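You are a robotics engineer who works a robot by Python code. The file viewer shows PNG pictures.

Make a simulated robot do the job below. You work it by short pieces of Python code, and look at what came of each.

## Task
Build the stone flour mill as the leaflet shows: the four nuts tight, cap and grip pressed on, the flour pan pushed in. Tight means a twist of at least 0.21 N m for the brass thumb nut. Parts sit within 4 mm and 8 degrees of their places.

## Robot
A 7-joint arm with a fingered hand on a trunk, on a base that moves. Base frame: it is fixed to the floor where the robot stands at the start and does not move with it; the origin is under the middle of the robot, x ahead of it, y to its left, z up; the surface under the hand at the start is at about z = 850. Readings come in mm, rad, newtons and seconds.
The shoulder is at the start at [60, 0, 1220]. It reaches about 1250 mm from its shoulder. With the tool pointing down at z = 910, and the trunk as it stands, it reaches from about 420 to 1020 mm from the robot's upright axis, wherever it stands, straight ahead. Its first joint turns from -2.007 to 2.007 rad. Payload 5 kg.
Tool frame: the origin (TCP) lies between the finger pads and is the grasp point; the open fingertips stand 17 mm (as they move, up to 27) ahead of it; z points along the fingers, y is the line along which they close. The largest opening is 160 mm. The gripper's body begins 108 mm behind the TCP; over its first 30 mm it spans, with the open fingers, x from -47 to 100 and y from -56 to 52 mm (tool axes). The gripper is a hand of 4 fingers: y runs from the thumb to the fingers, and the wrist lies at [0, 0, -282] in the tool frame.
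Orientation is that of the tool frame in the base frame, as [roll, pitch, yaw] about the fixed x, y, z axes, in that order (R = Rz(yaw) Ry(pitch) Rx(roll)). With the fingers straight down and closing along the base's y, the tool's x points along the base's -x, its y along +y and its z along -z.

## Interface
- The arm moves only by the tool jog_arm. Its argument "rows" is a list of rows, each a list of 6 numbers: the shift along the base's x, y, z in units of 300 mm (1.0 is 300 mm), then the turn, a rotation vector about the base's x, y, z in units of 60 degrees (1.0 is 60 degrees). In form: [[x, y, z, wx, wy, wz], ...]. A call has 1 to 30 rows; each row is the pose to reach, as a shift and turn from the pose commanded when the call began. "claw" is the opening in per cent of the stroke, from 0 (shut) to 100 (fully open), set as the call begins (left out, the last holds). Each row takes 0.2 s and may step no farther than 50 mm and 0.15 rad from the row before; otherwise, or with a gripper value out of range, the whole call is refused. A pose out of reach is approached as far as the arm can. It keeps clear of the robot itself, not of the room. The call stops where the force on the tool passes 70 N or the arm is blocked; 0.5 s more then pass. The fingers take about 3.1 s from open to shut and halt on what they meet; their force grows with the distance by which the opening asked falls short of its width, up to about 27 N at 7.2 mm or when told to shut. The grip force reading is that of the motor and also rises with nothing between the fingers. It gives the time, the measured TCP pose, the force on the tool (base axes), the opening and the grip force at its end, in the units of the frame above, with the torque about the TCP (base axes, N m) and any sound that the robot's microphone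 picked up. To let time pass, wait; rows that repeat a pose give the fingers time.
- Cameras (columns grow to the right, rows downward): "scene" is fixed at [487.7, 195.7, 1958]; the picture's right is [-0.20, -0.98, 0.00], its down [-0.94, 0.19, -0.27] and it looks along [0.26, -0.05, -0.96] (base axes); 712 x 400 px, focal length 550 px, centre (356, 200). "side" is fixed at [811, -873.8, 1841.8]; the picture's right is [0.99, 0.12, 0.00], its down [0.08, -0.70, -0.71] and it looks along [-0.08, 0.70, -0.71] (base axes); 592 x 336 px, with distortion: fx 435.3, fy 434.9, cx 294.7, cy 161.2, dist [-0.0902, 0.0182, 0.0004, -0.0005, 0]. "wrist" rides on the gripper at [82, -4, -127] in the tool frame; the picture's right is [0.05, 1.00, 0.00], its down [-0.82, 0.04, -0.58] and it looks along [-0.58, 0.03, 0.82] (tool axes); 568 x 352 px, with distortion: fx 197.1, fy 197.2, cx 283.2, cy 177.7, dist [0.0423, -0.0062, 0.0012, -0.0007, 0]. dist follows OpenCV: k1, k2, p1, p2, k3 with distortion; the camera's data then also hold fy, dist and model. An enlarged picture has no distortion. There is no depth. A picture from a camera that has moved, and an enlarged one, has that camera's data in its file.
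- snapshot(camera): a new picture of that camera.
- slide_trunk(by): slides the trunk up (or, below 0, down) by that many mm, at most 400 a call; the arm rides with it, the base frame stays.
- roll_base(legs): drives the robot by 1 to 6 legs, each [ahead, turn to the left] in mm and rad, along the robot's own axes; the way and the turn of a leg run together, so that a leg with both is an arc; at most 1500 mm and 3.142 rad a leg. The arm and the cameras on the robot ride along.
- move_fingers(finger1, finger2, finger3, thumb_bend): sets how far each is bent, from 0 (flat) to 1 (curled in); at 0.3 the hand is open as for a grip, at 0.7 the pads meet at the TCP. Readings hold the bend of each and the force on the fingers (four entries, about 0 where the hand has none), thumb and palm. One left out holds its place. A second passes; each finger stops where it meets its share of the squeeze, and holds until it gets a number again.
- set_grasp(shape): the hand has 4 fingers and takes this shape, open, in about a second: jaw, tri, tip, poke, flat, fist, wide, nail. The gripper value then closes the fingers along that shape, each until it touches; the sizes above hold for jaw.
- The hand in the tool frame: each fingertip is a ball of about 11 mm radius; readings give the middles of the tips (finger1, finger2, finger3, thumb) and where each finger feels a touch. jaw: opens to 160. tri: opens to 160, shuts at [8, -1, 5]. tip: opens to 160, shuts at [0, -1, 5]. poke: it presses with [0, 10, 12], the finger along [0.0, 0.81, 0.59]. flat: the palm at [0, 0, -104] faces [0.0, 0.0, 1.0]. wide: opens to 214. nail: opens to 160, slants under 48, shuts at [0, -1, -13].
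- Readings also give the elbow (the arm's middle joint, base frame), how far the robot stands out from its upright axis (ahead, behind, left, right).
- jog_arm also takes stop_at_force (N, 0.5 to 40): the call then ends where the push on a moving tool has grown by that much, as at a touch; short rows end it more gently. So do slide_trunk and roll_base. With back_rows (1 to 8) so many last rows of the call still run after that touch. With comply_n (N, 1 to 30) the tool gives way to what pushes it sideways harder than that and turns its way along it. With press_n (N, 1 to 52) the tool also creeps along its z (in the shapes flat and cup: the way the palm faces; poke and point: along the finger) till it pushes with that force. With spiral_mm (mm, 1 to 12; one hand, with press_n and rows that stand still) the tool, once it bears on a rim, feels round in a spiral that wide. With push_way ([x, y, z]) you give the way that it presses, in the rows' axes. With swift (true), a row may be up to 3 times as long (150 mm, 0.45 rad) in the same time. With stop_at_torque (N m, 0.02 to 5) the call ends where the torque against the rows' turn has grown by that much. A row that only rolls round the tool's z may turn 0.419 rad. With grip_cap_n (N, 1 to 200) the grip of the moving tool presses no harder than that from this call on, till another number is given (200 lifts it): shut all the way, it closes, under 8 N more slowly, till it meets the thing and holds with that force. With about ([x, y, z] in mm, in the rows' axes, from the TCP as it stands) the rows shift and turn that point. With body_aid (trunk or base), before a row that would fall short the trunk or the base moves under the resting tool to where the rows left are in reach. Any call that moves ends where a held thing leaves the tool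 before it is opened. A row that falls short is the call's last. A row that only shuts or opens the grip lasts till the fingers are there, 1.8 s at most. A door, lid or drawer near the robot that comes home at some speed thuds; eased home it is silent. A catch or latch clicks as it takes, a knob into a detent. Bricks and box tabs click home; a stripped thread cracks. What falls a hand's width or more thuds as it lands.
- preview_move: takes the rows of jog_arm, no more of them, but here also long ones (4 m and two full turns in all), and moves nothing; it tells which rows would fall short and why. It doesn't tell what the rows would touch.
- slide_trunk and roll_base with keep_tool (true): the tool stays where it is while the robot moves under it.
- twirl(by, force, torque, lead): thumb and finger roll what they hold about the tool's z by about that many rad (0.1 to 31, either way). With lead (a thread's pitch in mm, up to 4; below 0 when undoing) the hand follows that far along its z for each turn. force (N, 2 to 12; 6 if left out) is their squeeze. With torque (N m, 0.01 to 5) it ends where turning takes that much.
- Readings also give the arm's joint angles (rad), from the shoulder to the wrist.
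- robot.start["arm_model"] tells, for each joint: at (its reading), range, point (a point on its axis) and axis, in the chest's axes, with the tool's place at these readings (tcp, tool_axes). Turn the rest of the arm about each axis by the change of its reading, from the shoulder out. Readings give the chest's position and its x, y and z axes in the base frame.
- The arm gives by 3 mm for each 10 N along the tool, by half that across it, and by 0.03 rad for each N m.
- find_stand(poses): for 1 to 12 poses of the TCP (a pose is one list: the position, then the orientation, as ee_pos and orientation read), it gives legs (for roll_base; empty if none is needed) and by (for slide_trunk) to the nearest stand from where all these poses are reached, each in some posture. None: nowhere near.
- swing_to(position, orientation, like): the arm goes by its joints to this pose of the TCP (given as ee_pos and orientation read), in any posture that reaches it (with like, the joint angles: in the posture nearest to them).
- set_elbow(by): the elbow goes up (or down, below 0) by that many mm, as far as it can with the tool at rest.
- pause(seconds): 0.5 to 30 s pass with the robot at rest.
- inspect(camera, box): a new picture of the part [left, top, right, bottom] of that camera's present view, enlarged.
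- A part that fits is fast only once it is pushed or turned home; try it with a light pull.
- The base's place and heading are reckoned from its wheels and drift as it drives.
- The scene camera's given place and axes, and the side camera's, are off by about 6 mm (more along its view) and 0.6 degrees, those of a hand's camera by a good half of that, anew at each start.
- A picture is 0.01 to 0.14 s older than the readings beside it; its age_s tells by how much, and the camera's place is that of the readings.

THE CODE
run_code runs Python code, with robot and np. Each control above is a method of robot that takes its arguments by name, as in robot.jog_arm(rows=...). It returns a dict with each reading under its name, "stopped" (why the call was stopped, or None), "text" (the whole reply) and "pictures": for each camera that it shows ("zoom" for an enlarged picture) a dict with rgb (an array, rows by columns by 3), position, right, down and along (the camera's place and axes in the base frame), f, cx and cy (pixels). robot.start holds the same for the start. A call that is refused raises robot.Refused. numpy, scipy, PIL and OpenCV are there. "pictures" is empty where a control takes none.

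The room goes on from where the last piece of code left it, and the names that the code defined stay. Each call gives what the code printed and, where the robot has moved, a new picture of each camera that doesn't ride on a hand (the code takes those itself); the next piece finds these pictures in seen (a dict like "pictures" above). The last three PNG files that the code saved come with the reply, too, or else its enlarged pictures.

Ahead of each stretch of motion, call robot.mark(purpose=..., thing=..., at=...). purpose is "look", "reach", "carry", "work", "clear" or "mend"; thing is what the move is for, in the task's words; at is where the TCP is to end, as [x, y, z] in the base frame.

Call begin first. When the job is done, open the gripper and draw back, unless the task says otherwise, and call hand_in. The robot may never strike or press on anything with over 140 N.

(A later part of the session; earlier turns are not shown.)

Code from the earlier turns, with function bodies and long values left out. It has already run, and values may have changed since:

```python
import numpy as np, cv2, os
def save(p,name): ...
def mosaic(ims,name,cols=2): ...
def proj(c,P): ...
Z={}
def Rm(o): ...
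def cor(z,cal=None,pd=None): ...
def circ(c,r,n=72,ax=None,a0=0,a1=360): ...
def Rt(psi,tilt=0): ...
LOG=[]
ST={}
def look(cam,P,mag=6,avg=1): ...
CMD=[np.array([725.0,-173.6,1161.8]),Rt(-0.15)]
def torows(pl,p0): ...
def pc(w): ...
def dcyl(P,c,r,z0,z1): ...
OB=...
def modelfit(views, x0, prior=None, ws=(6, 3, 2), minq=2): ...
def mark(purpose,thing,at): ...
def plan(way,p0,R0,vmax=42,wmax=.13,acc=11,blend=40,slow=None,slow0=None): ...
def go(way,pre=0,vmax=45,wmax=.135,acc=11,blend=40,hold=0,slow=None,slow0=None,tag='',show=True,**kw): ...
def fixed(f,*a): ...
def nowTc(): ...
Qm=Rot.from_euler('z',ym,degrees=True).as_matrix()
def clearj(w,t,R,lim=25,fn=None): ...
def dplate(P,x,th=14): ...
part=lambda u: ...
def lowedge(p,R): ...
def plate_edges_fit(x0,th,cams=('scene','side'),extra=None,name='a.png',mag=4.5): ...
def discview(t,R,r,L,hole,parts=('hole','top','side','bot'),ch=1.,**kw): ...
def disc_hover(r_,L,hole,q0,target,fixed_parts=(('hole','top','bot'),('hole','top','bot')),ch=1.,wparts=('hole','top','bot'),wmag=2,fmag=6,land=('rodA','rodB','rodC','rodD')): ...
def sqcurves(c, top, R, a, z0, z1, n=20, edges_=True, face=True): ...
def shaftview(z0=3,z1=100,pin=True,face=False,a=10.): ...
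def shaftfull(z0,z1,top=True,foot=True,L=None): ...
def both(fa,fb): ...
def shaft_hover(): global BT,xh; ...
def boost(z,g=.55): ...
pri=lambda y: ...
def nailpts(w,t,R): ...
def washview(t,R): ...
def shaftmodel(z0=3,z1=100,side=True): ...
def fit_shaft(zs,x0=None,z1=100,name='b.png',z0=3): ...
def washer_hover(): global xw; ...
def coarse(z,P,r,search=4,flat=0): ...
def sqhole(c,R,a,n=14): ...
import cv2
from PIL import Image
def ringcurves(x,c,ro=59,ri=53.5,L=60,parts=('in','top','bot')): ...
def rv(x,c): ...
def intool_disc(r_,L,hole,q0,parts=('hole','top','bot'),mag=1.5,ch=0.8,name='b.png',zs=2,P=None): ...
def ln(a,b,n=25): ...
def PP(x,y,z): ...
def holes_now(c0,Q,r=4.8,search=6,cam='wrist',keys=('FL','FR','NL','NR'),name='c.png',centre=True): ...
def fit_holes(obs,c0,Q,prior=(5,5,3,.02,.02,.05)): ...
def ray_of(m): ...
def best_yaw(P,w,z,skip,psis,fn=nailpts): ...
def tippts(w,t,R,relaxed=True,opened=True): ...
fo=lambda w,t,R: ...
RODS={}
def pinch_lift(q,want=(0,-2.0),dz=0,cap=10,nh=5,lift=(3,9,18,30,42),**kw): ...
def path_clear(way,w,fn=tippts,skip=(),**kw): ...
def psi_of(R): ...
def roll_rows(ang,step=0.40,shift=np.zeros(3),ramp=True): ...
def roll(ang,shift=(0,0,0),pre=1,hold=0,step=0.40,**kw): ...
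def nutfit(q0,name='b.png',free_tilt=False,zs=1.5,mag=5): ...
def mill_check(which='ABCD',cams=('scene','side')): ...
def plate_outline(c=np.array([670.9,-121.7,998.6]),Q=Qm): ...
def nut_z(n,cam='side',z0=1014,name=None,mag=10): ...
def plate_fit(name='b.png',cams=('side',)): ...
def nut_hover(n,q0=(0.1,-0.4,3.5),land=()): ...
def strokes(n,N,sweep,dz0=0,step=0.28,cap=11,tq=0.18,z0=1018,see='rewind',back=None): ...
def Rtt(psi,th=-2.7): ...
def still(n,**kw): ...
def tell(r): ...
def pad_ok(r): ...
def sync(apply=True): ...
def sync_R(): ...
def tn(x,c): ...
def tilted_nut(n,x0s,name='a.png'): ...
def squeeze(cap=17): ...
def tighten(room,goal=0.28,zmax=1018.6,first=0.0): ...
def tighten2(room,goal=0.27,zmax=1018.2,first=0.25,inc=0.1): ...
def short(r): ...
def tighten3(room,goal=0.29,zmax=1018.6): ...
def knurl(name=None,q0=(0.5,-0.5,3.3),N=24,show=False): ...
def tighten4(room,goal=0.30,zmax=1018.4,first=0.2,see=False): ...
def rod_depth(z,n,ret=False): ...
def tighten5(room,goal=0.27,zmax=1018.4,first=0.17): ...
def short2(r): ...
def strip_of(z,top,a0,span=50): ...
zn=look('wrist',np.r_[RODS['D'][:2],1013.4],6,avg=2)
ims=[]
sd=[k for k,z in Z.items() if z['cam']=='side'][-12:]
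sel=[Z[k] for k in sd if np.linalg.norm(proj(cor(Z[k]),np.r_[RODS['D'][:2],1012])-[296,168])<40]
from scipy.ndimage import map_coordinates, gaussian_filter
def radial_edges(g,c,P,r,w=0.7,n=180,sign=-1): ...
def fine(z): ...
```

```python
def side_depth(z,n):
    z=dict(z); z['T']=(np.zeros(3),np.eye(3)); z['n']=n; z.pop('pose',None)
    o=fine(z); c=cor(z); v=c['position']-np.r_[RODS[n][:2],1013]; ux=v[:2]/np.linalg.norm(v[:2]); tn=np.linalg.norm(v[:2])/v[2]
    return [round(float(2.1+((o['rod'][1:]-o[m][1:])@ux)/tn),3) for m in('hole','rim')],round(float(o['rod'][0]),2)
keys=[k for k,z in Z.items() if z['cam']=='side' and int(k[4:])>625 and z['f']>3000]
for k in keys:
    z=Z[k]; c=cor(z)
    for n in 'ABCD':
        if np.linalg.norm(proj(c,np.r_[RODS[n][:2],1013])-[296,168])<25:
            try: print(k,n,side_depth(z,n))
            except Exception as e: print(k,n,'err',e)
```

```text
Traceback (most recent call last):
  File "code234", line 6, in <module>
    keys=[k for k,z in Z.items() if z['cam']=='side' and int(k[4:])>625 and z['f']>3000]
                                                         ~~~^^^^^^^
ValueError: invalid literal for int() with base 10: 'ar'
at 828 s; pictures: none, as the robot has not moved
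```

```python
import re
keys=[k for k,z in Z.items() if re.fullmatch(r'side\d+',k) and int(k[4:])>625 and z['f']>3000]
for k in keys:
    z=Z[k]; c=cor(z)
    for n in 'ABCD':
        if np.linalg.norm(proj(c,np.r_[RODS[n][:2],1013])-[296,168])<25:
            try: print(k,n,side_depth(z,n))
            except Exception as e: print(k,n,'err',e)
```

```text
side629 B ([2.516, 2.573], 3.45)
side631 B ([1.688, 2.212], 2.69)
side632 B ([1.975, 2.044], 4.42)
side633 B ([1.974, 2.013], 4.41)
side634 B ([1.752, 1.8], 4.54)
side635 B ([1.633, 1.656], 4.45)
side636 B ([2.909, 2.948], 2.19)
side638 B ([2.854, 2.914], 2.81)
side639 B ([2.632, 2.682], 2.97)
side642 B ([2.091, 2.108], 3.05)
side643 D ([2.424, 2.448], 3.0)
side644 B ([1.829, 1.951], 3.06)
side645 D ([2.434, 2.457], 3.0)
side654 B ([1.844, 1.709], 3.03)
side660 A ([2.779, 2.412], 1.24)
side662 C ([2.688, 2.732], 2.64)
side673 B ([2.503, 2.385], 2.93)
side674 D ([2.499, 2.502], 2.99)
side685 A ([1.948, 1.987], 4.39)
side686 A ([1.929, 1.903], 4.34)
side687 A ([1.926, 1.947], 4.33)
side688 A ([2.021, 2.018], 4.44)
side690 A ([1.957, 2.054], 4.35)
side691 A ([1.86, 1.871], 4.33)
side692 A ([2.894, 2.9], 2.12)
side693 A ([2.867, 2.872], 2.65)
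side694 A ([2.768, 2.835], 2.92)
side696 A ([2.432, 2.436], 3.01)
side698 A ([2.433, 2.481], 3.01)
side699 A ([2.438, 2.476], 3.0)
side700 A ([2.014, 2.058], 3.05)
side702 A ([1.979, 2.023], 3.05)
side705 C ([2.234, 2.394], 1.31)
side707 A ([1.955, 1.89], 3.05)
side717 A ([2.178, 2.166], 3.04)
side718 B ([2.021, 2.029], 3.07)
side719 D ([2.663, 2.698], 2.98)
side720 C ([1.538, 1.757], 4.12)
side723 C ([2.289, 2.492], 2.9)
side726 C ([2.159, 1.85], 3.81)
side729 C ([2.099, 2.21], 2.77)
side732 C ([1.891, 1.787], 2.97)
side736 C ([2.355, 2.406], 3.66)
side737 C ([1.332, 1.345], 5.08)
side739 C ([1.3, 1.324], 5.11)
side740 C ([1.435, 1.448], 3.75)
side741 C ([2.486, 2.534], 3.08)
side742 C ([3.135, 3.161], 2.62)
side743 C ([3.02, 3.06], 2.81)
side744 C ([2.689, 2.736], 3.0)
side747 C ([2.164, 2.192], 3.04)
side750 C ([2.103, 2.144], 3.04)
side751 D ([2.603, 2.573], 2.98)
side753 A ([1.991, 1.933], 3.05)
side754 A ([1.989, 1.935], 3.05)
side755 B ([2.023, 1.999], 3.05)
side756 B ([2.022, 1.998], 3.05)
side757 C ([2.096, 2.119], 3.04)
side758 C ([2.095, 2.118], 3.04)
side761 D ([2.055, 2.072], 3.02)
side764 A ([2.469, 2.313], 2.91)
side765 B ([2.103, 2.083], 3.02)
side766 C ([2.116, 2.127], 3.04)
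side767 D ([2.086, 2.112], 3.02)
side769 D ([2.039, 2.044], 3.03)
at 828 s; pictures: none, as the robot has not moved
```

```python
# where the nuts are now (scene + side)
def nut_xy(n,cams=('side','scene')):
    P=np.r_[RODS[n][:2],1013.35]; views=[]
    f=lambda x,c: [circ(np.r_[x[:2],1013.35],14.45,n=90),circ(np.r_[x[:2],1013.35],5.15,n=50)]
    for cam in cams: views.append((boost(look(cam,P,8,avg=2),0.7),f))
    x,e,k=modelfit(views,P[:2],None,ws=(10,5,3,2)); return x,e,k
NX={}
for n in 'ABCD':
    x,e,k=nut_xy(n,('side',) if n=='D' else ('side','scene')); NX[n]=x; print(n,np.round(x,2),np.round(x-RODS[n][:2],2),'e %.2f'%e,k)
for tau in (-5,5):
    R=Rtt(-165,tau); print(tau,'thumb',np.round(R@[0,-21.2,2.8],1),'finger',np.round(R@[0,18.2,5.8],1))
```

```text
A [627.29 -37.19] [0.26 0.29] e 0.33 190
B [736.48 -51.8 ] [0.25 0.26] e 0.48 241
C [ 715.6  -206.41] [0.1  0.38] e 0.50 259
D [ 606.46 -191.71] [0.13 0.37] e 0.46 108
-5 thumb [-5.4 20.2 -4.6] finger [  4.8 -18.   -4.2]
5 thumb [-5.5 20.6 -0.9] finger [  4.6 -17.   -7.4]
at 828 s; pictures: 1820_zoom.png, 1821_zoom.png, 1822_zoom.png
```

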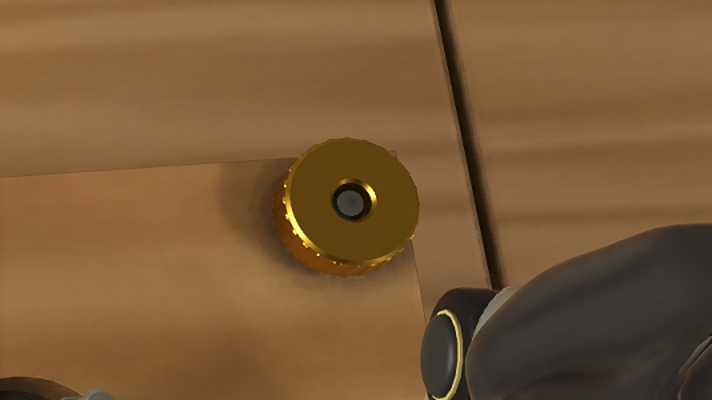

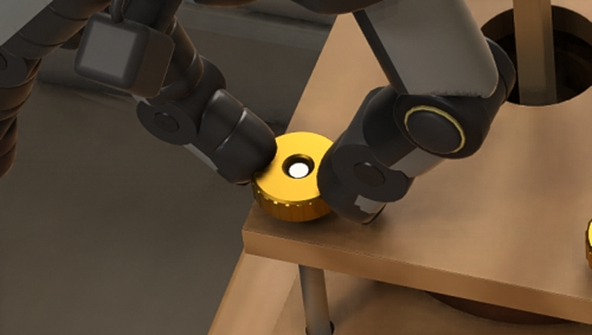

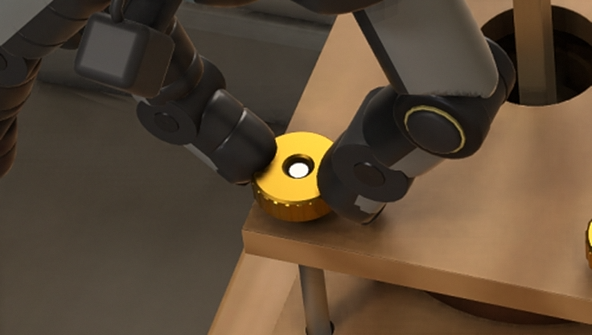

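```python
RODS0={k:v.copy() for k,v in RODS.items()}
for n in 'ABCD': RODS[n]=np.r_[RODS0[n][:2]+[0.2,0.33],1011.0]
MC=np.mean([RODS[n][:2] for n in 'ABCD'],0); print(MC, Qm if np.ndim(Qm) else Qm)
cm,sm=np.cos(np.radians(-7.63)),np.sin(np.radians(-7.63)); Q2=np.array([[cm,-sm],[sm,cm]])
def nut_pose(n,psi,tau=-5,zc=1011.0):
    R=Rtt(psi,tau); return np.r_[RODS[n][:2],zc]-R@np.array([0.2,-1.2,4.3]),R
for n,rng in (('B',range(-150,-205,-5)),('C',range(5,-55,-5)),('D',range(35,-25,-5))):
    for psi in rng:
        p,R=nut_pose(n,psi)
        nail=np.array([[x,-24.5,17] for x in(-5,5)])@R.T+p
        m=(nail[:,:2]-MC)@Q2; out=min(max(abs(a)-70,abs(b)-95) for a,b in m)
        print(n,psi,'z %.1f thumb nail outside by %.1f'%(p[2],out),{k:v for k,v in clearj(20,p,R,fn=tippts).items() if k not in('rod'+n,'nut'+n,'mill') and v[0]<15})
```

```text
[ 671.47 -121.77] [[ 0.99  0.13  0.  ]
 [-0.13  0.99 -0.  ]
 [-0.    0.    1.  ]]
B -150 z 1015.4 thumb nail outside by -2.6 {}
B -155 z 1015.4 thumb nail outside by -1.1 {}
B -160 z 1015.4 thumb nail outside by 0.2 {}
B -165 z 1015.4 thumb nail outside by 1.4 {}
B -170 z 1015.4 thumb nail outside by 2.5 {}
B -175 z 1015.4 thumb nail outside by 3.5 {}
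B -180 z 1015.4 thumb nail outside by 4.3 {}
B -185 z 1015.4 thumb nail outside by 4.9 {'shaft': (10.5, 13)}
B -190 z 1015.4 thumb nail outside by 4.9 {'shaft': (3.7, 13)}
B -195 z 1015.4 thumb nail outside by 4.4 {'shaft': (-3.6, 13)}
B -200 z 1015.4 thumb nail outside by 3.6 {'shaft': (-11.2, 13)}
C 5 z 1015.4 thumb nail outside by 3.5 {'shaft': (-10.8, 12)}
C 0 z 1015.4 thumb nail outside by 4.3 {'shaft': (-3.4, 12)}
C -5 z 1015.4 thumb nail outside by 4.9 {'shaft': (3.8, 12)}
C -10 z 1015.4 thumb nail outside by 4.9 {'shaft': (10.6, 12)}
C -15 z 1015.4 thumb nail outside by 4.4 {}
C -20 z 1015.4 thumb nail outside by 3.6 {}
C -25 z 1015.4 thumb nail outside by 2.7 {}
C -30 z 1015.4 thumb nail outside by 1.7 {}
C -35 z 1015.4 thumb nail outside by 0.5 {}
C -40 z 1015.4 thumb nail outside by -0.8 {}
C -45 z 1015.4 thumb nail outside by -2.3 {}
C -50 z 1015.4 thumb nail outside by -3.8 {}
D 35 z 1015.4 thumb nail outside by -4.3 {}
D 30 z 1015.4 thumb nail outside by -2.7 {}
D 25 z 1015.4 thumb nail outside by -1.2 {}
D 20 z 1015.4 thumb nail outside by 0.1 {}
D 15 z 1015.4 thumb nail outside by 1.4 {}
D 10 z 1015.4 thumb nail outside by 2.5 {}
D 5 z 1015.4 thumb nail outside by 3.4 {}
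D 0 z 1015.4 thumb nail outside by 4.2 {}
D -5 z 1015.4 thumb nail outside by 4.8 {'shaft': (9.4, 13)}
D -10 z 1015.4 thumb nail outside by 4.9 {'shaft': (2.6, 13)}
D -15 z 1015.4 thumb nail outside by 4.3 {'shaft': (-4.6, 13)}
D -20 z 1015.4 thumb nail outside by 3.5 {'shaft': (-12.0, 13)}
at 828 s; pictures: none, as the robot has not moved
```

```python
for n in 'ABCD': OB['nut'+n]=fixed(dcyl,RODS[n][:2],15.3,998,1013.5)
pB,RB=nut_pose('B',-163)
p0=CMD[0].copy()
way=[(p0+[0,0,45],None),(np.r_[p0[:2]+[8,0],1108],Rt(-262)),(np.r_[pB[:2]+[-4,0],1108],Rtt(-178,-4)),(pB+[0,0,45],RB),(pB+[0,0,1.5],None)]
kw=dict(blend=[20,45,45,20],slow=(12,6))
path_clear(way,44,fn=tippts,skip=('rodB','rodD'),**kw)
pl=plan(way,CMD[0],CMD[1],**kw); print(robot.preview_move(rows=[list(map(float,x)) for x in torows(pl,CMD[0])])['text'])
```

```text
23 {'mill': (3.3, 1, [736.0, -53.0, 1017.0]), 'nutD': (7.7, 0, [605.0, -191.0, 1028.0]), 'shaft': (20.2, 0, [653.0, -145.0, 1108.0]), 'nutB': (5.3, 0, [736.0, -53.0, 1017.0]), 'nutC': (24.1, 13, [736.0, -53.0, 1017.0])}
every row is in reach
fingertips at the last pose, as now bent (base frame): [[792.0, -134.0, 1022.0], [741.0, -69.0, 1014.0], [734.0, -151.0, 1022.0], [730.0, -32.0, 1012.0]]
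at 828 s; pictures: scene, side
```

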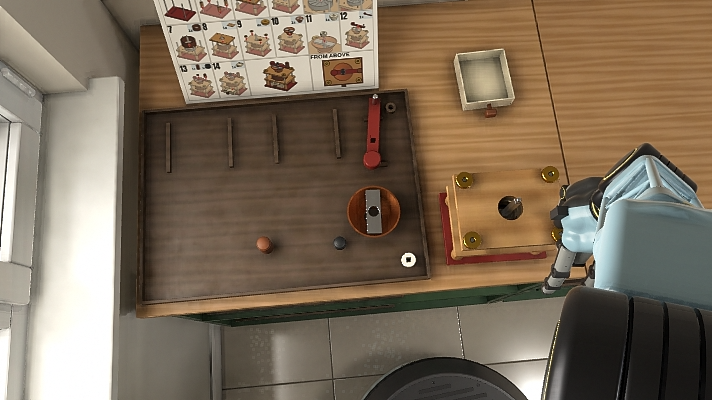

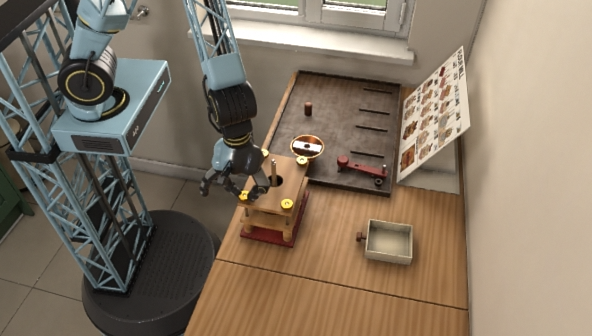

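```python
mark('reach','second nut (far left), to check it is tight',pB)
r=go(way,pre=2,hold=1,claw=pc(42),grip_cap_n=11,**kw); tell(r)
t,R=nowTc(); q=R.T@(np.r_[RODS['B'][:2],1013.35]-t); print('expected',np.round(q,2))
x=nutfit(q)
print('wanted', np.round(RB.T@(np.r_[RODS['B'][:2],1013.35]-pB),2))
```

```text
t834.4 p[736.2, -52.7, 1017.9] psi -163.6 F[0.1, -0.8, 0.1] T[0.04, -0.03, 0.01] w43.0 g0.1 ff[0.0, 0.0, 0.0, 0.0, 0.2, 0.0] err[-0.3 -0.1  1. ] [-0.2   0.42 -0.67] 
834.4 z 1017.9 g 0.1 w 43.0 F [0.1, -0.8, 0.1] None T [0.04, -0.03, 0.01] | f [0.1, 31.6, 5.9] None | t [-0.1, -34.4, 4.4] None 0.0 0.2 
expected [ 0.86 -0.13  3.24]
nut in tool [ 1.07 -0.98  3.3 ] [0. 0.] e 0.45 138 world [ 736.4   -50.86 1013.22]
wanted [ 0.2  -1.    1.96]
at 834 s; pictures: scene, side, b.png
```

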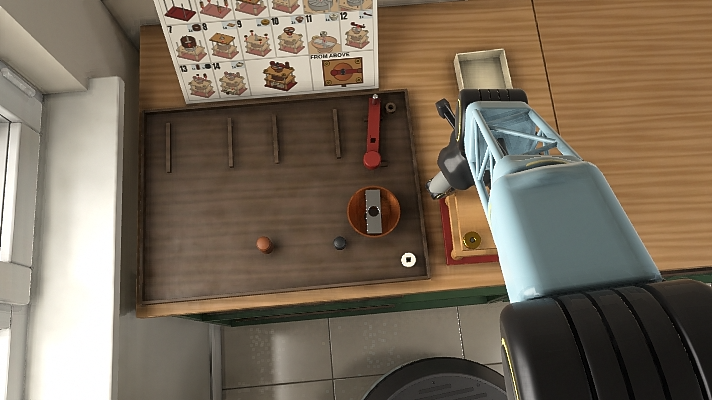

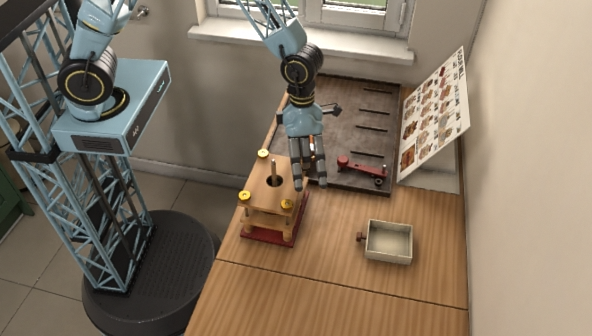

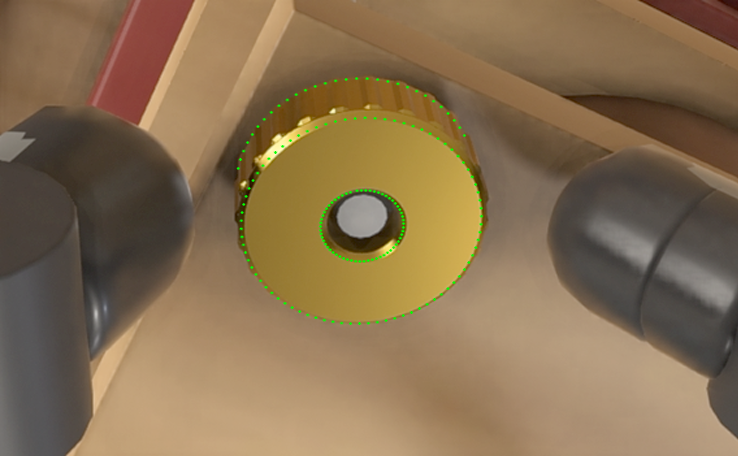

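```python
mark('work','second nut (check tight)',pB)
d=CMD[1]@np.array([0.7,0.0,1.4])
r=go((CMD[0]+d,None),hold=5,claw=0,grip_cap_n=5); tell(r)
for cap,n in ((11,2),(19,3)):
    r=still(n,claw=0,grip_cap_n=cap); tell(r)
```

```text
t836.1 p[737.9, -51.2, 1015.8] psi -163.6 F[-0.47, 0.22, 0.35] T[-0.02, 0.07, 0.01] w25.0 g4.8 ff[0.1, 1.4, 0.1, 0.1, 1.5, 0.1] err[0.7 1.3 0.3] [-0.2   0.42 -0.67] touch: [-, [0.2, 12.9, 5.2], -, [0.0, -16.1, 4.4]]
836.1 z 1015.8 g 4.8 w 25.0 F [-0.5, -0.9, -0.6] [-0.47, 0.22, 0.35] T [-0.02, 0.07, 0.01] | f [0.5, 18.9, 4.8] [0.2, 12.9, 5.2] | t [0.7, -23.6, 3.3] [0.0, -16.1, 4.4] 1.4 1.5 
837.0 z 1016.1 g 10.8 w 22.6 F [0.8, 1.0, -0.4] [0.09, 0.51, 1.21] T [-0.1, 0.13, 0.0] | f [0.5, 18.9, 4.8] [0.2, 14.2, 5.6] | t [-0.5, -22.0, 3.3] [0.6, -14.7, 4.1] 6.5 6.2 
837.9 z 1016.3 g 19.2 w 20.6 F [-0.4, 3.4, 1.9] [0.16, 1.38, 2.8] T [0.06, 0.04, -0.04] | f [0.7, 18.1, 5.2] [0.0, 13.9, 5.6] | t [-0.5, -22.0, 3.3] [0.4, -15.2, 3.6] 15.0 17.6
at 838 s; pictures: scene, side
```

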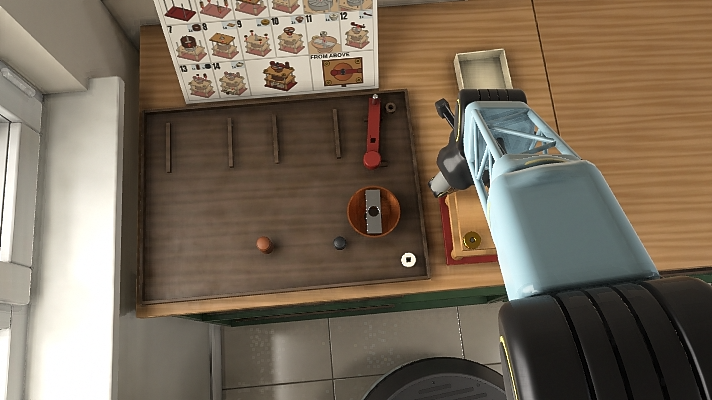

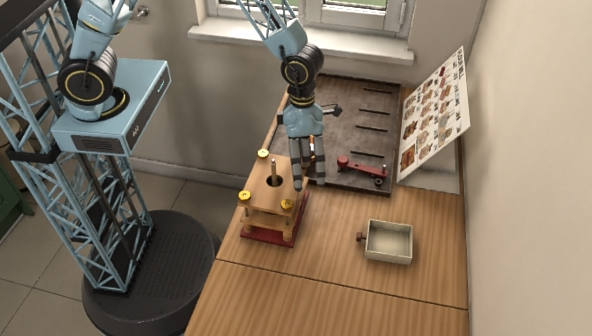

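```python
def steps(seq,goal=0.29):
    Ts=[]
    for s in seq:
        r,a=roll(-s,pre=0,step=0.05,stop_at_torque=0.38); Ts.append(r['ft_torque'][2])
        print('     z',r['ee_pos'][2],'Fz',r['wrist_force'][2],'Tz',Ts[-1],'tips',np.round(r['fingertips'][1],1),np.round(r['fingertips'][3],1))
        if r['stopped']: sync(); break
        if Ts[-1]>=goal or r['ee_pos'][2]>1018.2 or r['grip_force']<12 or np.hypot(*r['wrist_force'][:2])>7: break
    print(Ts,psi_of(CMD[1])); return Ts
Ts=steps([0.16,0.1,0.09,0.08])
```

```text
t839.2 p[737.3, -52.1, 1016.1] psi -172.3 F[0.2, 2.9, 0.4] T[0.02, -0.01, 0.18] w20.4 g18.9 ff[0.1, 16.6, 0.0, 0.1, 19.4, 0.0] touch: [-, [0.8, 14.1, 5.1], -, [0.6, -15.4, 4.0]]
   turned -0.16 q [-0.344, 0.511, -0.473, 2.056, 0.243, 0.62, 1.162]
     z 1016.1 Fz 0.4 Tz 0.18 tips [ 0.7 18.1  5.2] [ -0.5 -22.    3.3]
 t840.0 p[737.2, -52.1, 1016.2] psi -178.0 F[0.1, 2.2, 0.4] T[0.03, 0.02, 0.21] w20.4 g18.9 ff[0.1, 17.3, 0.0, 0.0, 19.1, 0.0] touch: [-, [-0.2, 14.3, 4.7], -, [1.5, -16.0, 4.0]]
   turned -0.10 q [-0.368, 0.524, -0.504, 2.049, 0.258, 0.637, 1.25]
     z 1016.2 Fz 0.4 Tz 0.21 tips [ 0.7 18.1  5.2] [ -0.5 -22.    3.3]
 t840.6 p[736.9, -52.3, 1016.1] psi 177.0 F[-0.1, 4.5, 0.9] T[0.05, -0.02, 0.22] w20.4 g19.4 ff[0.0, 17.0, 0.0, 0.0, 20.3, 0.0] touch: [-, [-0.9, 14.0, 4.7], -, [1.0, -16.0, 4.4]]
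   turned -0.09 q [-0.382, 0.531, -0.524, 2.042, 0.279, 0.651, 1.318]
     z 1016.1 Fz 0.9 Tz 0.22 tips [ 0.7 18.1  5.2] [ -0.5 -22.    3.3]
 t841.4 p[736.4, -51.9, 1015.6] psi 172.4 F[-0.1, 0.9, -0.1] T[0.03, 0.04, 0.27] w20.5 g19.0 ff[0.0, 18.4, 0.1, 0.0, 19.0, 0.1] touch: [-, [-0.5, 14.3, 5.1], -, [0.5, -16.2, 3.9]]
   turned -0.08 q [-0.396, 0.538, -0.545, 2.037, 0.297, 0.665, 1.382]
     z 1015.6 Fz -0.1 Tz 0.27 tips [ 0.7 18.1  5.2] [ -0.5 -22.    3.3]
[0.18, 0.21, 0.22, 0.27] 172.36281480937464
at 841 s; pictures: scene, side
```

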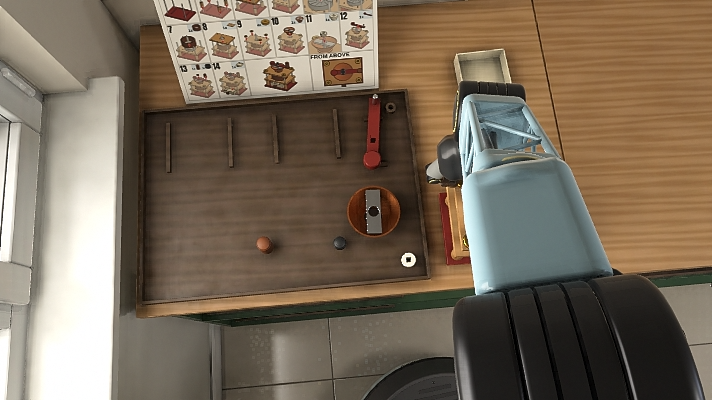

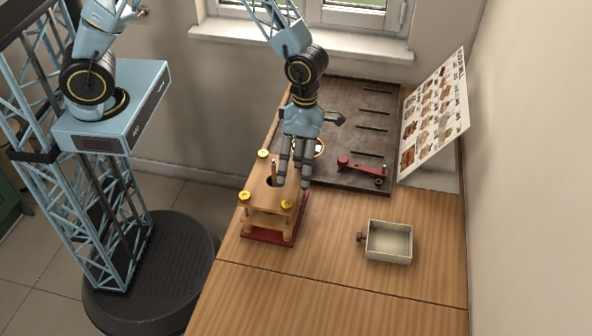

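```python
def regrip(ang=0.42,cap=21):
    r,a=roll(ang,pre=3,step=0.2,claw=pc(31),grip_cap_n=5); tell(r)
    r=still(4,claw=0,grip_cap_n=5)
    r=still(2,claw=0,grip_cap_n=11)
    r=still(3,claw=0,grip_cap_n=cap); tell(r); return r
r=regrip(0.42,21)
Ts=steps([0.2,0.08,0.07,0.07],goal=0.32)
```

```text
t843.9 p[737.8, -52.5, 1015.9] psi -164.1 F[0.3, 0.8, -0.1] T[-0.04, 0.0, -0.01] w32.4 g0.1 ff[0.0, 0.0, 0.0, 0.0, 0.2, 0.0] 
   turned 0.42 q [-0.319, 0.499, -0.44, 2.066, 0.208, 0.595, 1.051]
843.9 z 1015.9 g 0.1 w 32.4 F [0.3, 0.8, -0.1] None T [-0.04, 0.0, -0.01] | f [0.6, 25.6, 6.6] None | t [-0.6, -29.3, 3.8] None 0.0 0.2 
847.2 z 1015.5 g 21.0 w 25.7 F [-0.9, 1.6, -0.3] [0.21, 1.62, 0.12] T [0.03, 0.01, -0.06] | f [-0.3, 21.6, 6.1] [-0.1, 13.9, 5.3] | t [-0.1, -25.1, 2.8] [-0.6, -16.8, 4.5] 18.4 19.6 
 t848.4 p[737.2, -51.4, 1015.4] psi -175.3 F[-0.7, 0.6, 0.2] T[0.06, 0.01, 0.1] w25.2 g21.4 ff[0.1, 18.0, 0.0, 0.0, 18.8, 0.0] touch: [-, [0.5, 13.7, 4.5], -, [-0.5, -15.7, 3.8]]
   turned -0.20 q [-0.354, 0.518, -0.489, 2.051, 0.251, 0.628, 1.206]
     z 1015.4 Fz 0.2 Tz 0.1 tips [-0.3 21.6  6.1] [ -0.3 -24.4   2.4]
 t849.0 p[736.7, -51.5, 1015.5] psi -179.9 F[-0.4, 2.1, -0.8] T[0.04, -0.01, 0.16] w25.2 g21.4 ff[0.0, 17.9, 0.0, 0.1, 20.2, 0.0] touch: [-, [0.1, 13.3, 6.0], -, [-0.2, -16.0, 3.8]]
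   turned -0.08 q [-0.367, 0.525, -0.506, 2.046, 0.271, 0.642, 1.267]
     z 1015.5 Fz -0.8 Tz 0.16 tips [-0.3 21.6  6.1] [ -0.3 -24.4   2.4]
 t849.6 p[736.7, -52.0, 1015.0] psi 176.4 F[-0.7, 1.1, -0.5] T[0.04, -0.02, 0.24] w25.2 g21.0 ff[0.0, 19.7, 0.1, 0.1, 20.5, 0.0] touch: [-, [-1.6, 14.0, 5.1], -, [0.7, -15.9, 2.8]]
   turned -0.07 q [-0.387, 0.532, -0.529, 2.04, 0.278, 0.654, 1.328]
     z 1015.0 Fz -0.5 Tz 0.24 tips [-0.3 21.6  6.1] [ -0.3 -24.4   2.4]
 t850.2 p[736.8, -52.1, 1015.2] psi 172.3 F[-0.3, 2.7, 0.4] T[0.02, -0.03, 0.25] w25.2 g21.1 ff[0.1, 19.4, 0.0, 0.0, 22.0, 0.0] touch: [-, [-0.1, 13.9, 5.4], -, [1.3, -15.8, 4.2]]
   turned -0.07 q [-0.4, 0.536, -0.546, 2.04, 0.295, 0.658, 1.384]
     z 1015.2 Fz 0.4 Tz 0.25 tips [-0.3 21.6  6.1] [ -0.3 -24.4   2.4]
[0.1, 0.16, 0.24, 0.25] 172.36281480937464
at 850 s; pictures: scene, side
```

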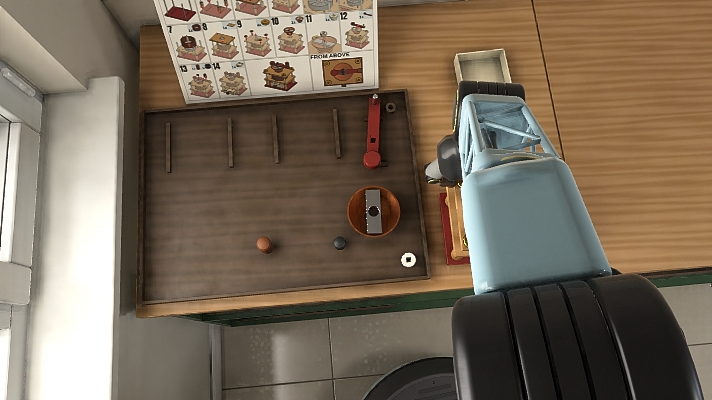

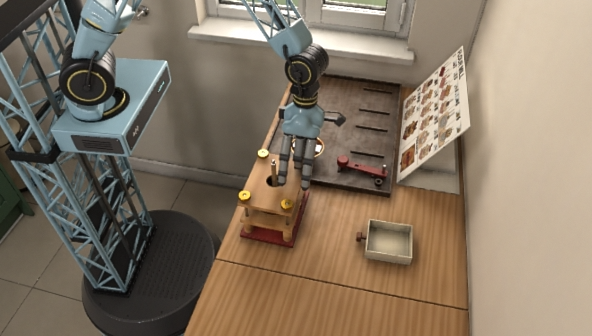

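```python
print(ST['fingertips'])
for psi in (-187.6,-190,-192):
    p,R=nut_pose('B',psi); tip=p+R@np.array(ST['fingertips'][2]); m=(tip[:2]-[671.0,-122.2])@Q2
    print(psi,np.round(tip,1),'gap to square %.1f'%(np.linalg.norm(np.maximum(abs(m)-5,0))-11))
for psi in range(-180,-225,-5):
    p,R=nut_pose('A',psi)
    nail=np.array([[x,-24.5,17] for x in(-5,5)])@R.T+p
    m=(nail[:,:2]-MC)@Q2; out=min(max(abs(a)-70,abs(b)-95) for a,b in m)
    print('A',psi,'thumb nail outside by %.1f'%out,{k:v for k,v in clearj(20,p,R,fn=tippts).items() if k not in('rodA','nutA','mill') and v[0]<15})
z=look('side',[680,-135,1020],5); save(z,'a.png')
```

```text
[[30.0, 95.6, 4.8], [-0.3, 21.6, 6.1], [-30.3, 94.6, 4.6], [-0.3, -24.4, 2.4]]
-187.6 [ 693.6 -142.3 1019.1] gap to square 12.3
-190 [ 689.8 -140.4 1019.1] gap to square 8.2
-192 [ 686.7 -138.8 1019.1] gap to square 4.8
A -180 thumb nail outside by 4.2 {'shaft': (-4.7, 12)}
A -185 thumb nail outside by 4.8 {'shaft': (2.5, 12)}
A -190 thumb nail outside by 4.9 {'shaft': (9.4, 12)}
A -195 thumb nail outside by 4.3 {}
A -200 thumb nail outside by 3.6 {}
A -205 thumb nail outside by 2.7 {}
A -210 thumb nail outside by 1.6 {}
A -215 thumb nail outside by 0.4 {}
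A -220 thumb nail outside by -0.9 {}
at 850 s; pictures: a.png
```

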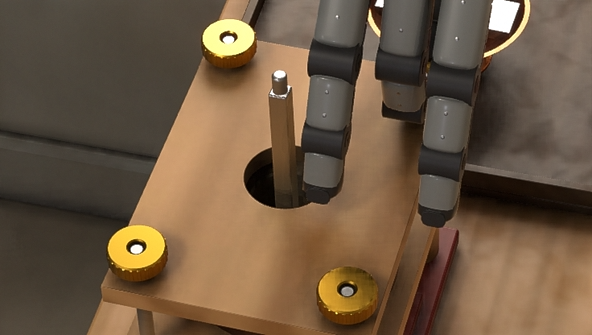

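```python
Ts=steps([0.075],goal=0.32)
pA,RA=nut_pose('A',-187)
p0=CMD[0].copy()
way=[(p0+[0,0,36],Rtt(-187,-5)),(np.r_[p0[:2]+[-10,42],1056],None),(np.r_[pA[:2]+[10,42],1056],RA),(pA+[0,0,38],RA),(pA+[0,0,1.2],None)]
kw=dict(blend=[14,30,30,14],slow=(12,6))
path_clear(way,44,fn=tippts,skip=('rodB','rodA'),**kw)
way2=[(p0+[0,0,45],Rtt(-187,-5)),(np.r_[p0[:2],1100],None),(np.r_[pA[:2],1100],RA),(pA+[0,0,45],RA),(pA+[0,0,1.2],None)]
kw2=dict(blend=[14,35,35,14],slow=(12,6))
path_clear(way2,44,fn=tippts,skip=('rodB','rodA'),**kw2)
```

```text
t850.8 p[736.9, -52.1, 1015.0] psi 168.5 F[-1.8, 1.7, -0.4] T[0.04, 0.03, 0.29] w25.4 g21.4 ff[0.0, 20.2, 0.0, 0.0, 22.0, 0.0] touch: [-, [-0.6, 14.0, 5.1], -, [1.0, -16.2, 3.4]]
   turned -0.07 q [-0.408, 0.545, -0.562, 2.033, 0.312, 0.672, 1.436]
     z 1015.0 Fz -0.4 Tz 0.29 tips [-0.3 21.6  6.1] [ -0.3 -24.4   2.4]
[0.29] 168.06563134589345
10 {'mill': (3.0, 1, [627.0, -38.0, 1017.0]), 'shaft': (-9.3, 13, [723.0, -16.0, 1055.0]), 'nutB': (6.5, 0, [737.0, -52.0, 1027.0]), 'nutA': (5.3, 0, [627.0, -38.0, 1017.0]), 'nutD': (27.7, 3, [627.0, -38.0, 1017.0])}
11 {'mill': (3.0, 1, [627.0, -38.0, 1017.0]), 'shaft': (3.8, 13, [737.0, -52.0, 1027.0]), 'nutB': (6.4, 0, [737.0, -52.0, 1027.0]), 'nutA': (5.3, 0, [627.0, -38.0, 1017.0]), 'nutD': (27.7, 3, [627.0, -38.0, 1017.0])}
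at 851 s; pictures: scene, side
```

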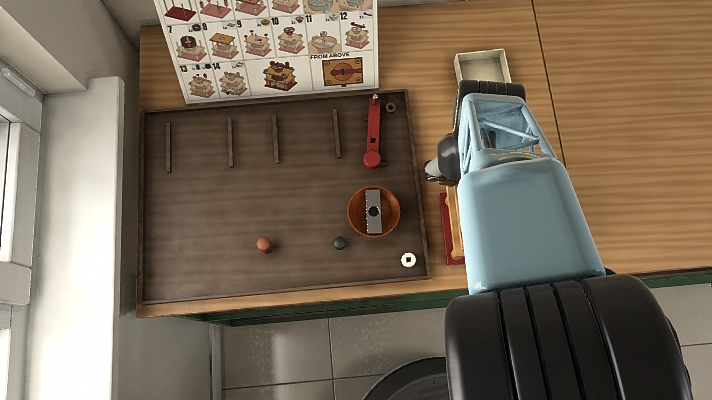

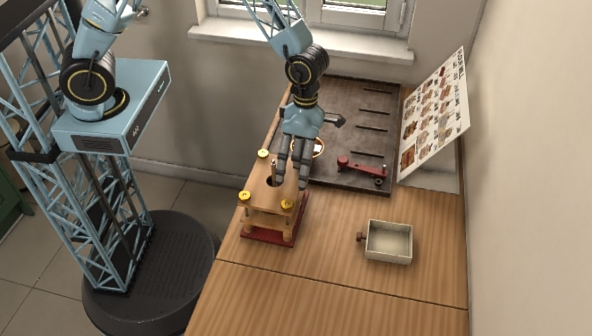

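```python
mark('reach','first nut (near left), to check it is tight',pA)
way2=[(p0+[0,0,1],Rtt(-183,-5)),(p0+[0,0,45],Rtt(-182,-5)),(np.r_[p0[:2],1104],None),(np.r_[pA[:2],1104],Rtt(-188,-5)),(pA+[0,0,45],RA),(pA+[0,0,1.2],None)]
kw2=dict(blend=[3,14,35,35,14],slow=(12,6),slow0=(35,14))
path_clear(way2,44,fn=tippts,skip=('rodB','rodA'),**kw2)
r=go(way2,pre=0,hold=1,claw=pc(42),grip_cap_n=11,**kw2); tell(r)
t,R=nowTc(); q=R.T@(np.r_[RODS['A'][:2],1013.35]-t); print('expected',np.round(q,2))
x=nutfit(q)
```

```text
14 {'mill': (2.1, 1, [737.0, -52.0, 1016.0]), 'shaft': (4.7, 13, [737.0, -52.0, 1016.0]), 'nutB': (5.5, 0, [737.0, -52.0, 1016.0]), 'nutC': (25.1, 3, [737.0, -52.0, 1016.0]), 'nutA': (5.3, 0, [627.0, -38.0, 1017.0]), 'nutD': (27.7, 3, [627.0, -38.0, 1017.0])}
 t854.1 p[626.4, -39.1, 1015.9] psi 172.4 F[0.5, 0.0, 0.9] T[0.04, -0.01, 0.0] w42.4 g0.1 ff[0.1, 0.0, 0.1, 0.0, 0.0, 0.0] err[-0.5 -1.2 -0.7] [-0.23  0.15 -0.56] 
854.1 z 1015.9 g 0.1 w 42.4 F [0.5, 0.0, 0.9] None T [0.04, -0.01, 0.0] | f [0.7, 31.4, 6.6] None | t [-0.3, -34.2, 3.7] None 0.0 0.0 
expected [-0.38 -1.64  2.81]
nut in tool [ 0.75 -1.2   2.28] [ 0. -0.] e 0.51 140 world [ 628.32  -37.69 1013.91]
at 854 s; pictures: scene, side, b.png
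```

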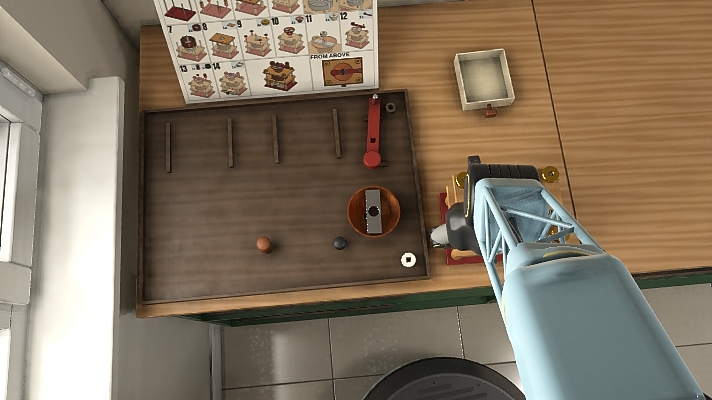

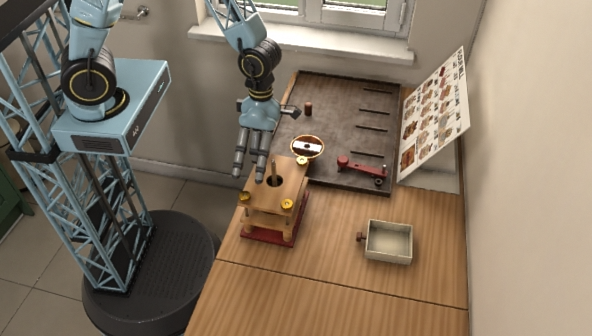

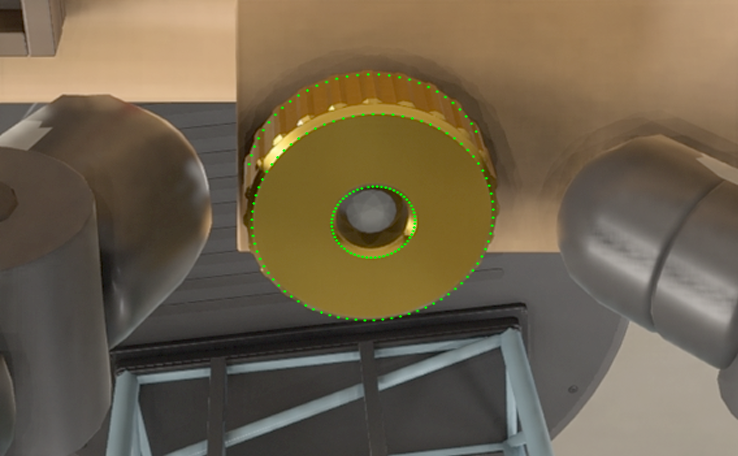

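```python
mark('work','first nut (check tight)',pA)
def gentle(x,cap=21,want=(0.3,-1.1,1.9)):
    d=CMD[1]@(np.array(x[:3])-want)
    r=go((CMD[0]+d,None),hold=5,claw=0,grip_cap_n=5,show=False)
    r=still(2,claw=0,grip_cap_n=11)
    r=still(3,claw=0,grip_cap_n=cap); tell(r); return r
r=gentle(x,20)
Ts=steps([0.22,0.09,0.08,0.08],goal=0.285)
```

```text
857.8 z 1014.3 g 20.0 w 22.1 F [0.7, 2.6, 0.0] [0.32, 2.78, 0.0] T [0.06, 0.02, -0.02] | f [0.5, 19.7, 6.4] [0.0, 13.5, 5.8] | t [0.5, -26.3, 4.6] [-0.3, -15.9, 5.1] 17.5 20.7 
 t860.0 p[627.6, -37.0, 1015.0] psi 160.6 F[-0.9, -0.7, -3.4] T[-0.01, 0.01, 0.28] w21.8 g19.6 ff[0.0, 20.1, 0.1, 0.0, 19.7, 0.0] touch: [-, [-0.7, 13.7, 6.3], -, [1.0, -16.1, 5.0]]
   turned -0.22 q [-0.518, 0.4, -0.623, 2.295, 0.272, 0.564, 1.606]
     z 1015.0 Fz -3.4 Tz 0.28 tips [ 0.  21.8  5.3] [  0.  -24.7   4.7]
 t860.6 p[627.4, -36.9, 1014.7] psi 155.4 F[-0.1, -1.2, -0.1] T[0.01, 0.01, 0.31] w22.3 g19.7 ff[0.0, 21.4, 0.1, 0.0, 20.6, 0.0] touch: [-, [-0.7, 13.5, 6.9], -, [1.5, -16.3, 5.4]]
   turned -0.09 q [-0.531, 0.41, -0.642, 2.288, 0.295, 0.578, 1.672]
     z 1014.7 Fz -0.1 Tz 0.31 tips [ 0.  21.8  5.3] [  0.  -24.7   4.7]
[0.28, 0.31] 155.2383083509445
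at 861 s; pictures: scene, side
```

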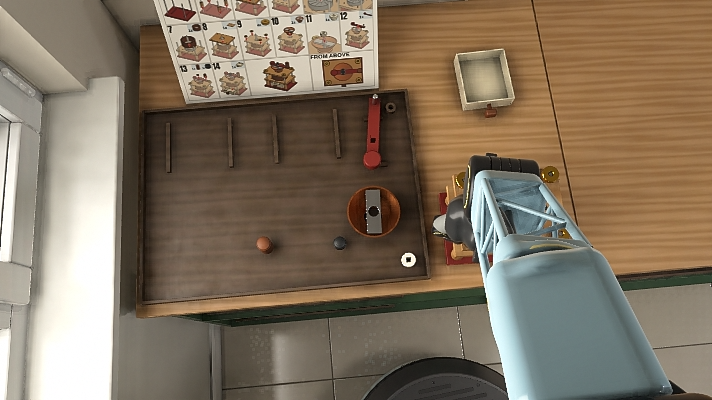

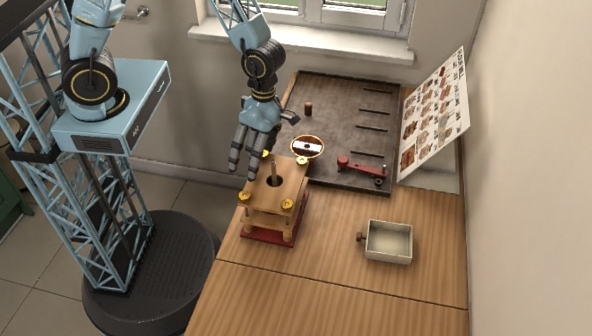

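```python
pD,RD=nut_pose('D',17)
p0=CMD[0].copy()
L=lambda s,z: np.r_[p0[:2]*(1-s)+pD[:2]*s,z]
way=[(p0+[0,0,30],Rtt(-200,-5)),(L(0.05,1104),Rtt(-192,-5)),(L(0.5,1108),Rtt(-95,-5)),(L(0.95,1104),Rtt(-2,-5)),(L(1,1085),Rtt(8,-5))]
kw=dict(blend=[14,25,40,15],vmax=48,wmax=0.148,acc=16)
path_clear(way,44,fn=tippts,skip=('rodD','rodA'),**kw)
pl=plan(way,CMD[0],CMD[1],**kw); print(robot.preview_move(rows=[list(map(float,x)) for x in torows(pl,CMD[0])][:30])['text'])
```

```text
28 {'mill': (18.5, 0, [627.0, -38.0, 1033.0]), 'shaft': (26.5, 1, [618.0, -105.0, 1107.0]), 'nutA': (9.1, 0, [627.0, -38.0, 1033.0])}
every row is in reach
fingertips at the last pose, as now bent (base frame): [[564.0, -100.0, 1089.0], [604.0, -169.0, 1081.0], [624.0, -93.0, 1090.0], [610.0, -215.0, 1079.0]]
at 861 s; pictures: scene, side
```

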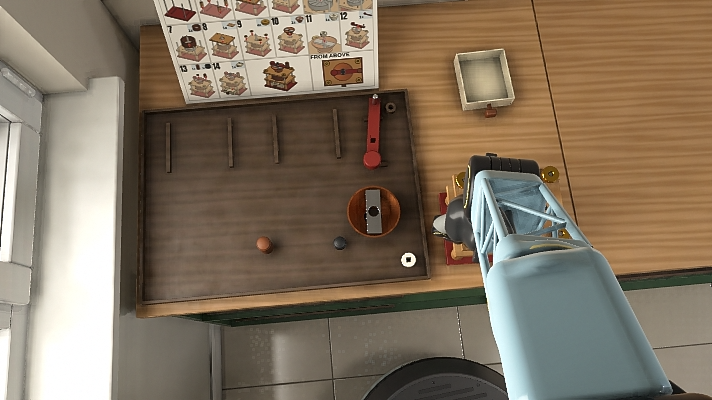

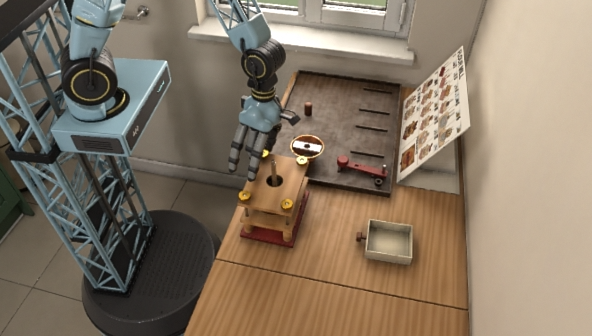

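```python
mark('reach','fourth nut (near right), to check it is tight',pD)
r=go(way,pre=2,claw=pc(42),grip_cap_n=11,**kw)
w2=[(pD+[0,0,35],RD),(pD+[0,0,1.3],None)]
path_clear(w2,44,fn=tippts,skip=('rodD',),blend=12,slow=(12,6))
r=go(w2,blend=12,slow=(12,6),hold=1); tell(r)
t,R=nowTc(); q=R.T@(np.r_[RODS['D'][:2],1013.35]-t); print('expected',np.round(q,2))
x=nutfit(q)
```

```text
t868.1 p[605.2, -190.2, 1086.8] psi 7.9 F[0.0, 0.6, 0.1] T[0.02, 0.0, 0.0] w43.5 g0.1 ff[0.0, 0.0, 0.0, 0.0, 0.0, 0.0] err[-1.3  0.7  1.8] [ 0.34 -0.24 -0.17] 
6 {'nutD': (5.3, 0, [606.0, -191.0, 1017.0]), 'mill': (3.1, 1, [606.0, -191.0, 1017.0]), 'nutA': (23.9, 13, [606.0, -191.0, 1017.0])}
 t870.0 p[606.5, -189.8, 1017.4] psi 16.5 F[-0.1, -0.4, -0.3] T[0.0, 0.0, 0.03] w43.5 g0.0 ff[0.0, 0.0, 0.0, 0.0, 0.0, 0.0] err[0.  1.1 0.7] [ 0.31  0.03 -0.52] 
870.0 z 1017.4 g 0.0 w 43.5 F [-0.1, -0.4, -0.3] None T [0.0, 0.0, 0.03] | f [-0.7, 31.7, 5.2] None | t [-0.3, -34.3, 3.8] None 0.0 0.0 
expected [-0.46 -0.06  3.54]
nut in tool [-0.42 -1.14  3.7 ] [-0. -0.] e 0.62 137 world [ 606.79 -192.77 1013.09]
at 870 s; pictures: scene, side, b.png
```

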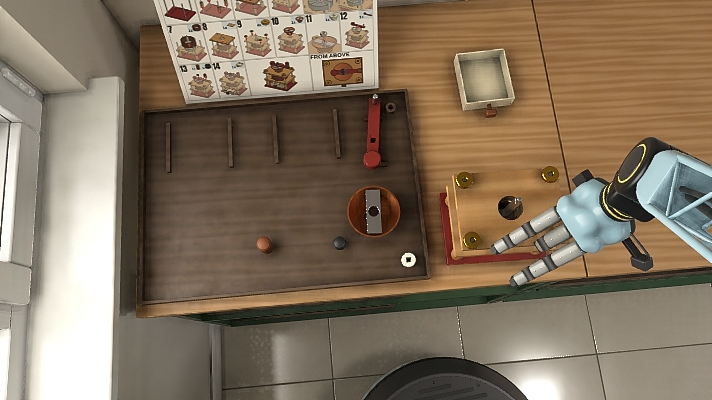

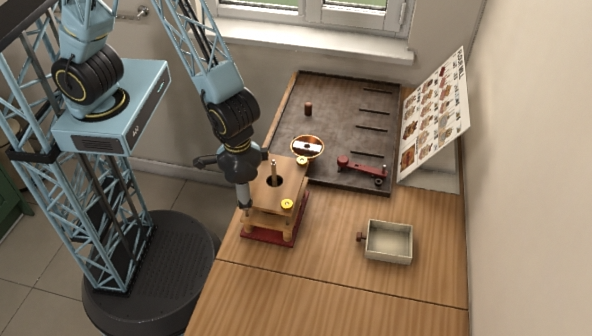

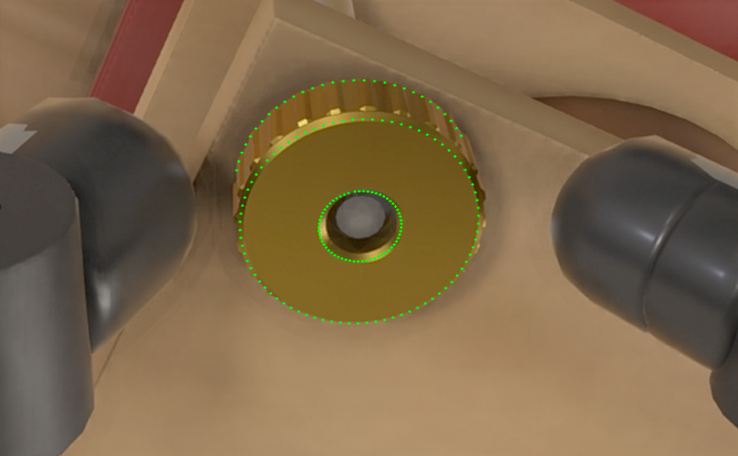

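```python
mark('work','fourth nut (check tight)',pD)
r=gentle(x,20,want=(0.1,-1.0,2.0))
Ts=steps([0.2,0.1,0.09,0.08],goal=0.285)
```

```text
874.5 z 1015.7 g 11.2 w 22.2 F [0.7, -0.8, 1.4] [0.22, -0.51, 6.3] T [0.07, 0.08, 0.06] | f [-0.1, 18.1, 4.7] [-0.6, 13.3, 5.4] | t [-0.7, -22.0, 4.5] [0.9, -15.6, 4.2] 5.8 5.7 
 t875.8 p[606.0, -190.4, 1017.3] psi 5.1 F[0.8, -1.6, 7.9] T[0.06, -0.02, 0.04] w21.4 g4.6 ff[0.1, 8.0, 0.1, 0.1, 4.9, 0.0] touch: [-, [0.8, 13.0, 7.8], -, [-0.1, -15.8, 5.2]]
   turned -0.20 q [0.246, 0.37, -0.241, 2.246, 0.297, 0.604, -2.384]
     z 1017.3 Fz 7.9 Tz 0.04 tips [ 0.3 17.2  5. ] [ -0.7 -22.    4.5]
[0.04] 5.54084409738354
at 876 s; pictures: scene, side
```

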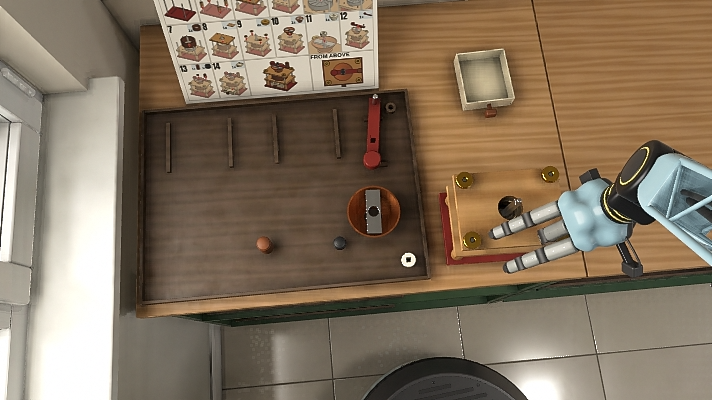

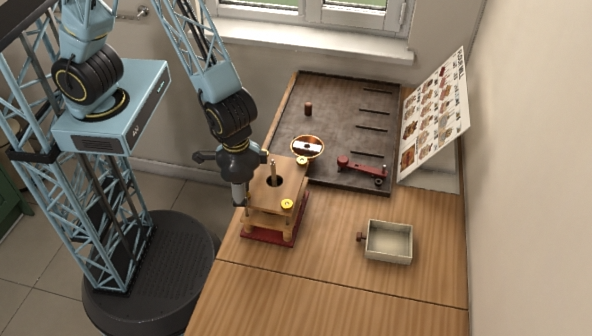

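```python
mark('mend','fourth nut (grip anew)',pD)
r,a=roll(0.14,shift=(0,0,0.8),pre=3,step=0.1,claw=pc(31),grip_cap_n=5,hold=1); tell(r)
x=nutfit([0.1,-1,2.8])
z=look('side',[606,-192,1005],8); save(z,'a.png')
```

```text
t879.2 p[607.1, -190.5, 1017.7] psi 13.3 F[0.1, 0.4, 0.4] T[0.01, -0.02, -0.01] w31.1 g0.1 ff[0.1, 0.1, 0.1, 0.0, 0.5, 0.1] touch: [-, -, -, [-0.1, -16.3, 5.0]]
   turned 0.14 q [0.269, 0.374, -0.208, 2.239, 0.258, 0.607, -2.485]
879.2 z 1017.7 g 0.1 w 31.1 F [0.1, 0.4, 0.4] None T [0.01, -0.02, -0.01] | f [0.3, 24.9, 5.7] None | t [0.2, -27.9, 4.3] [-0.1, -16.3, 5.0] 0.1 0.5 
nut in tool [-0.48 -0.75  3.2 ] [-0. -0.] e 0.64 136 world [ 606.91 -191.74 1012.66]
at 879 s; pictures: scene, side, b.png, a.png
```

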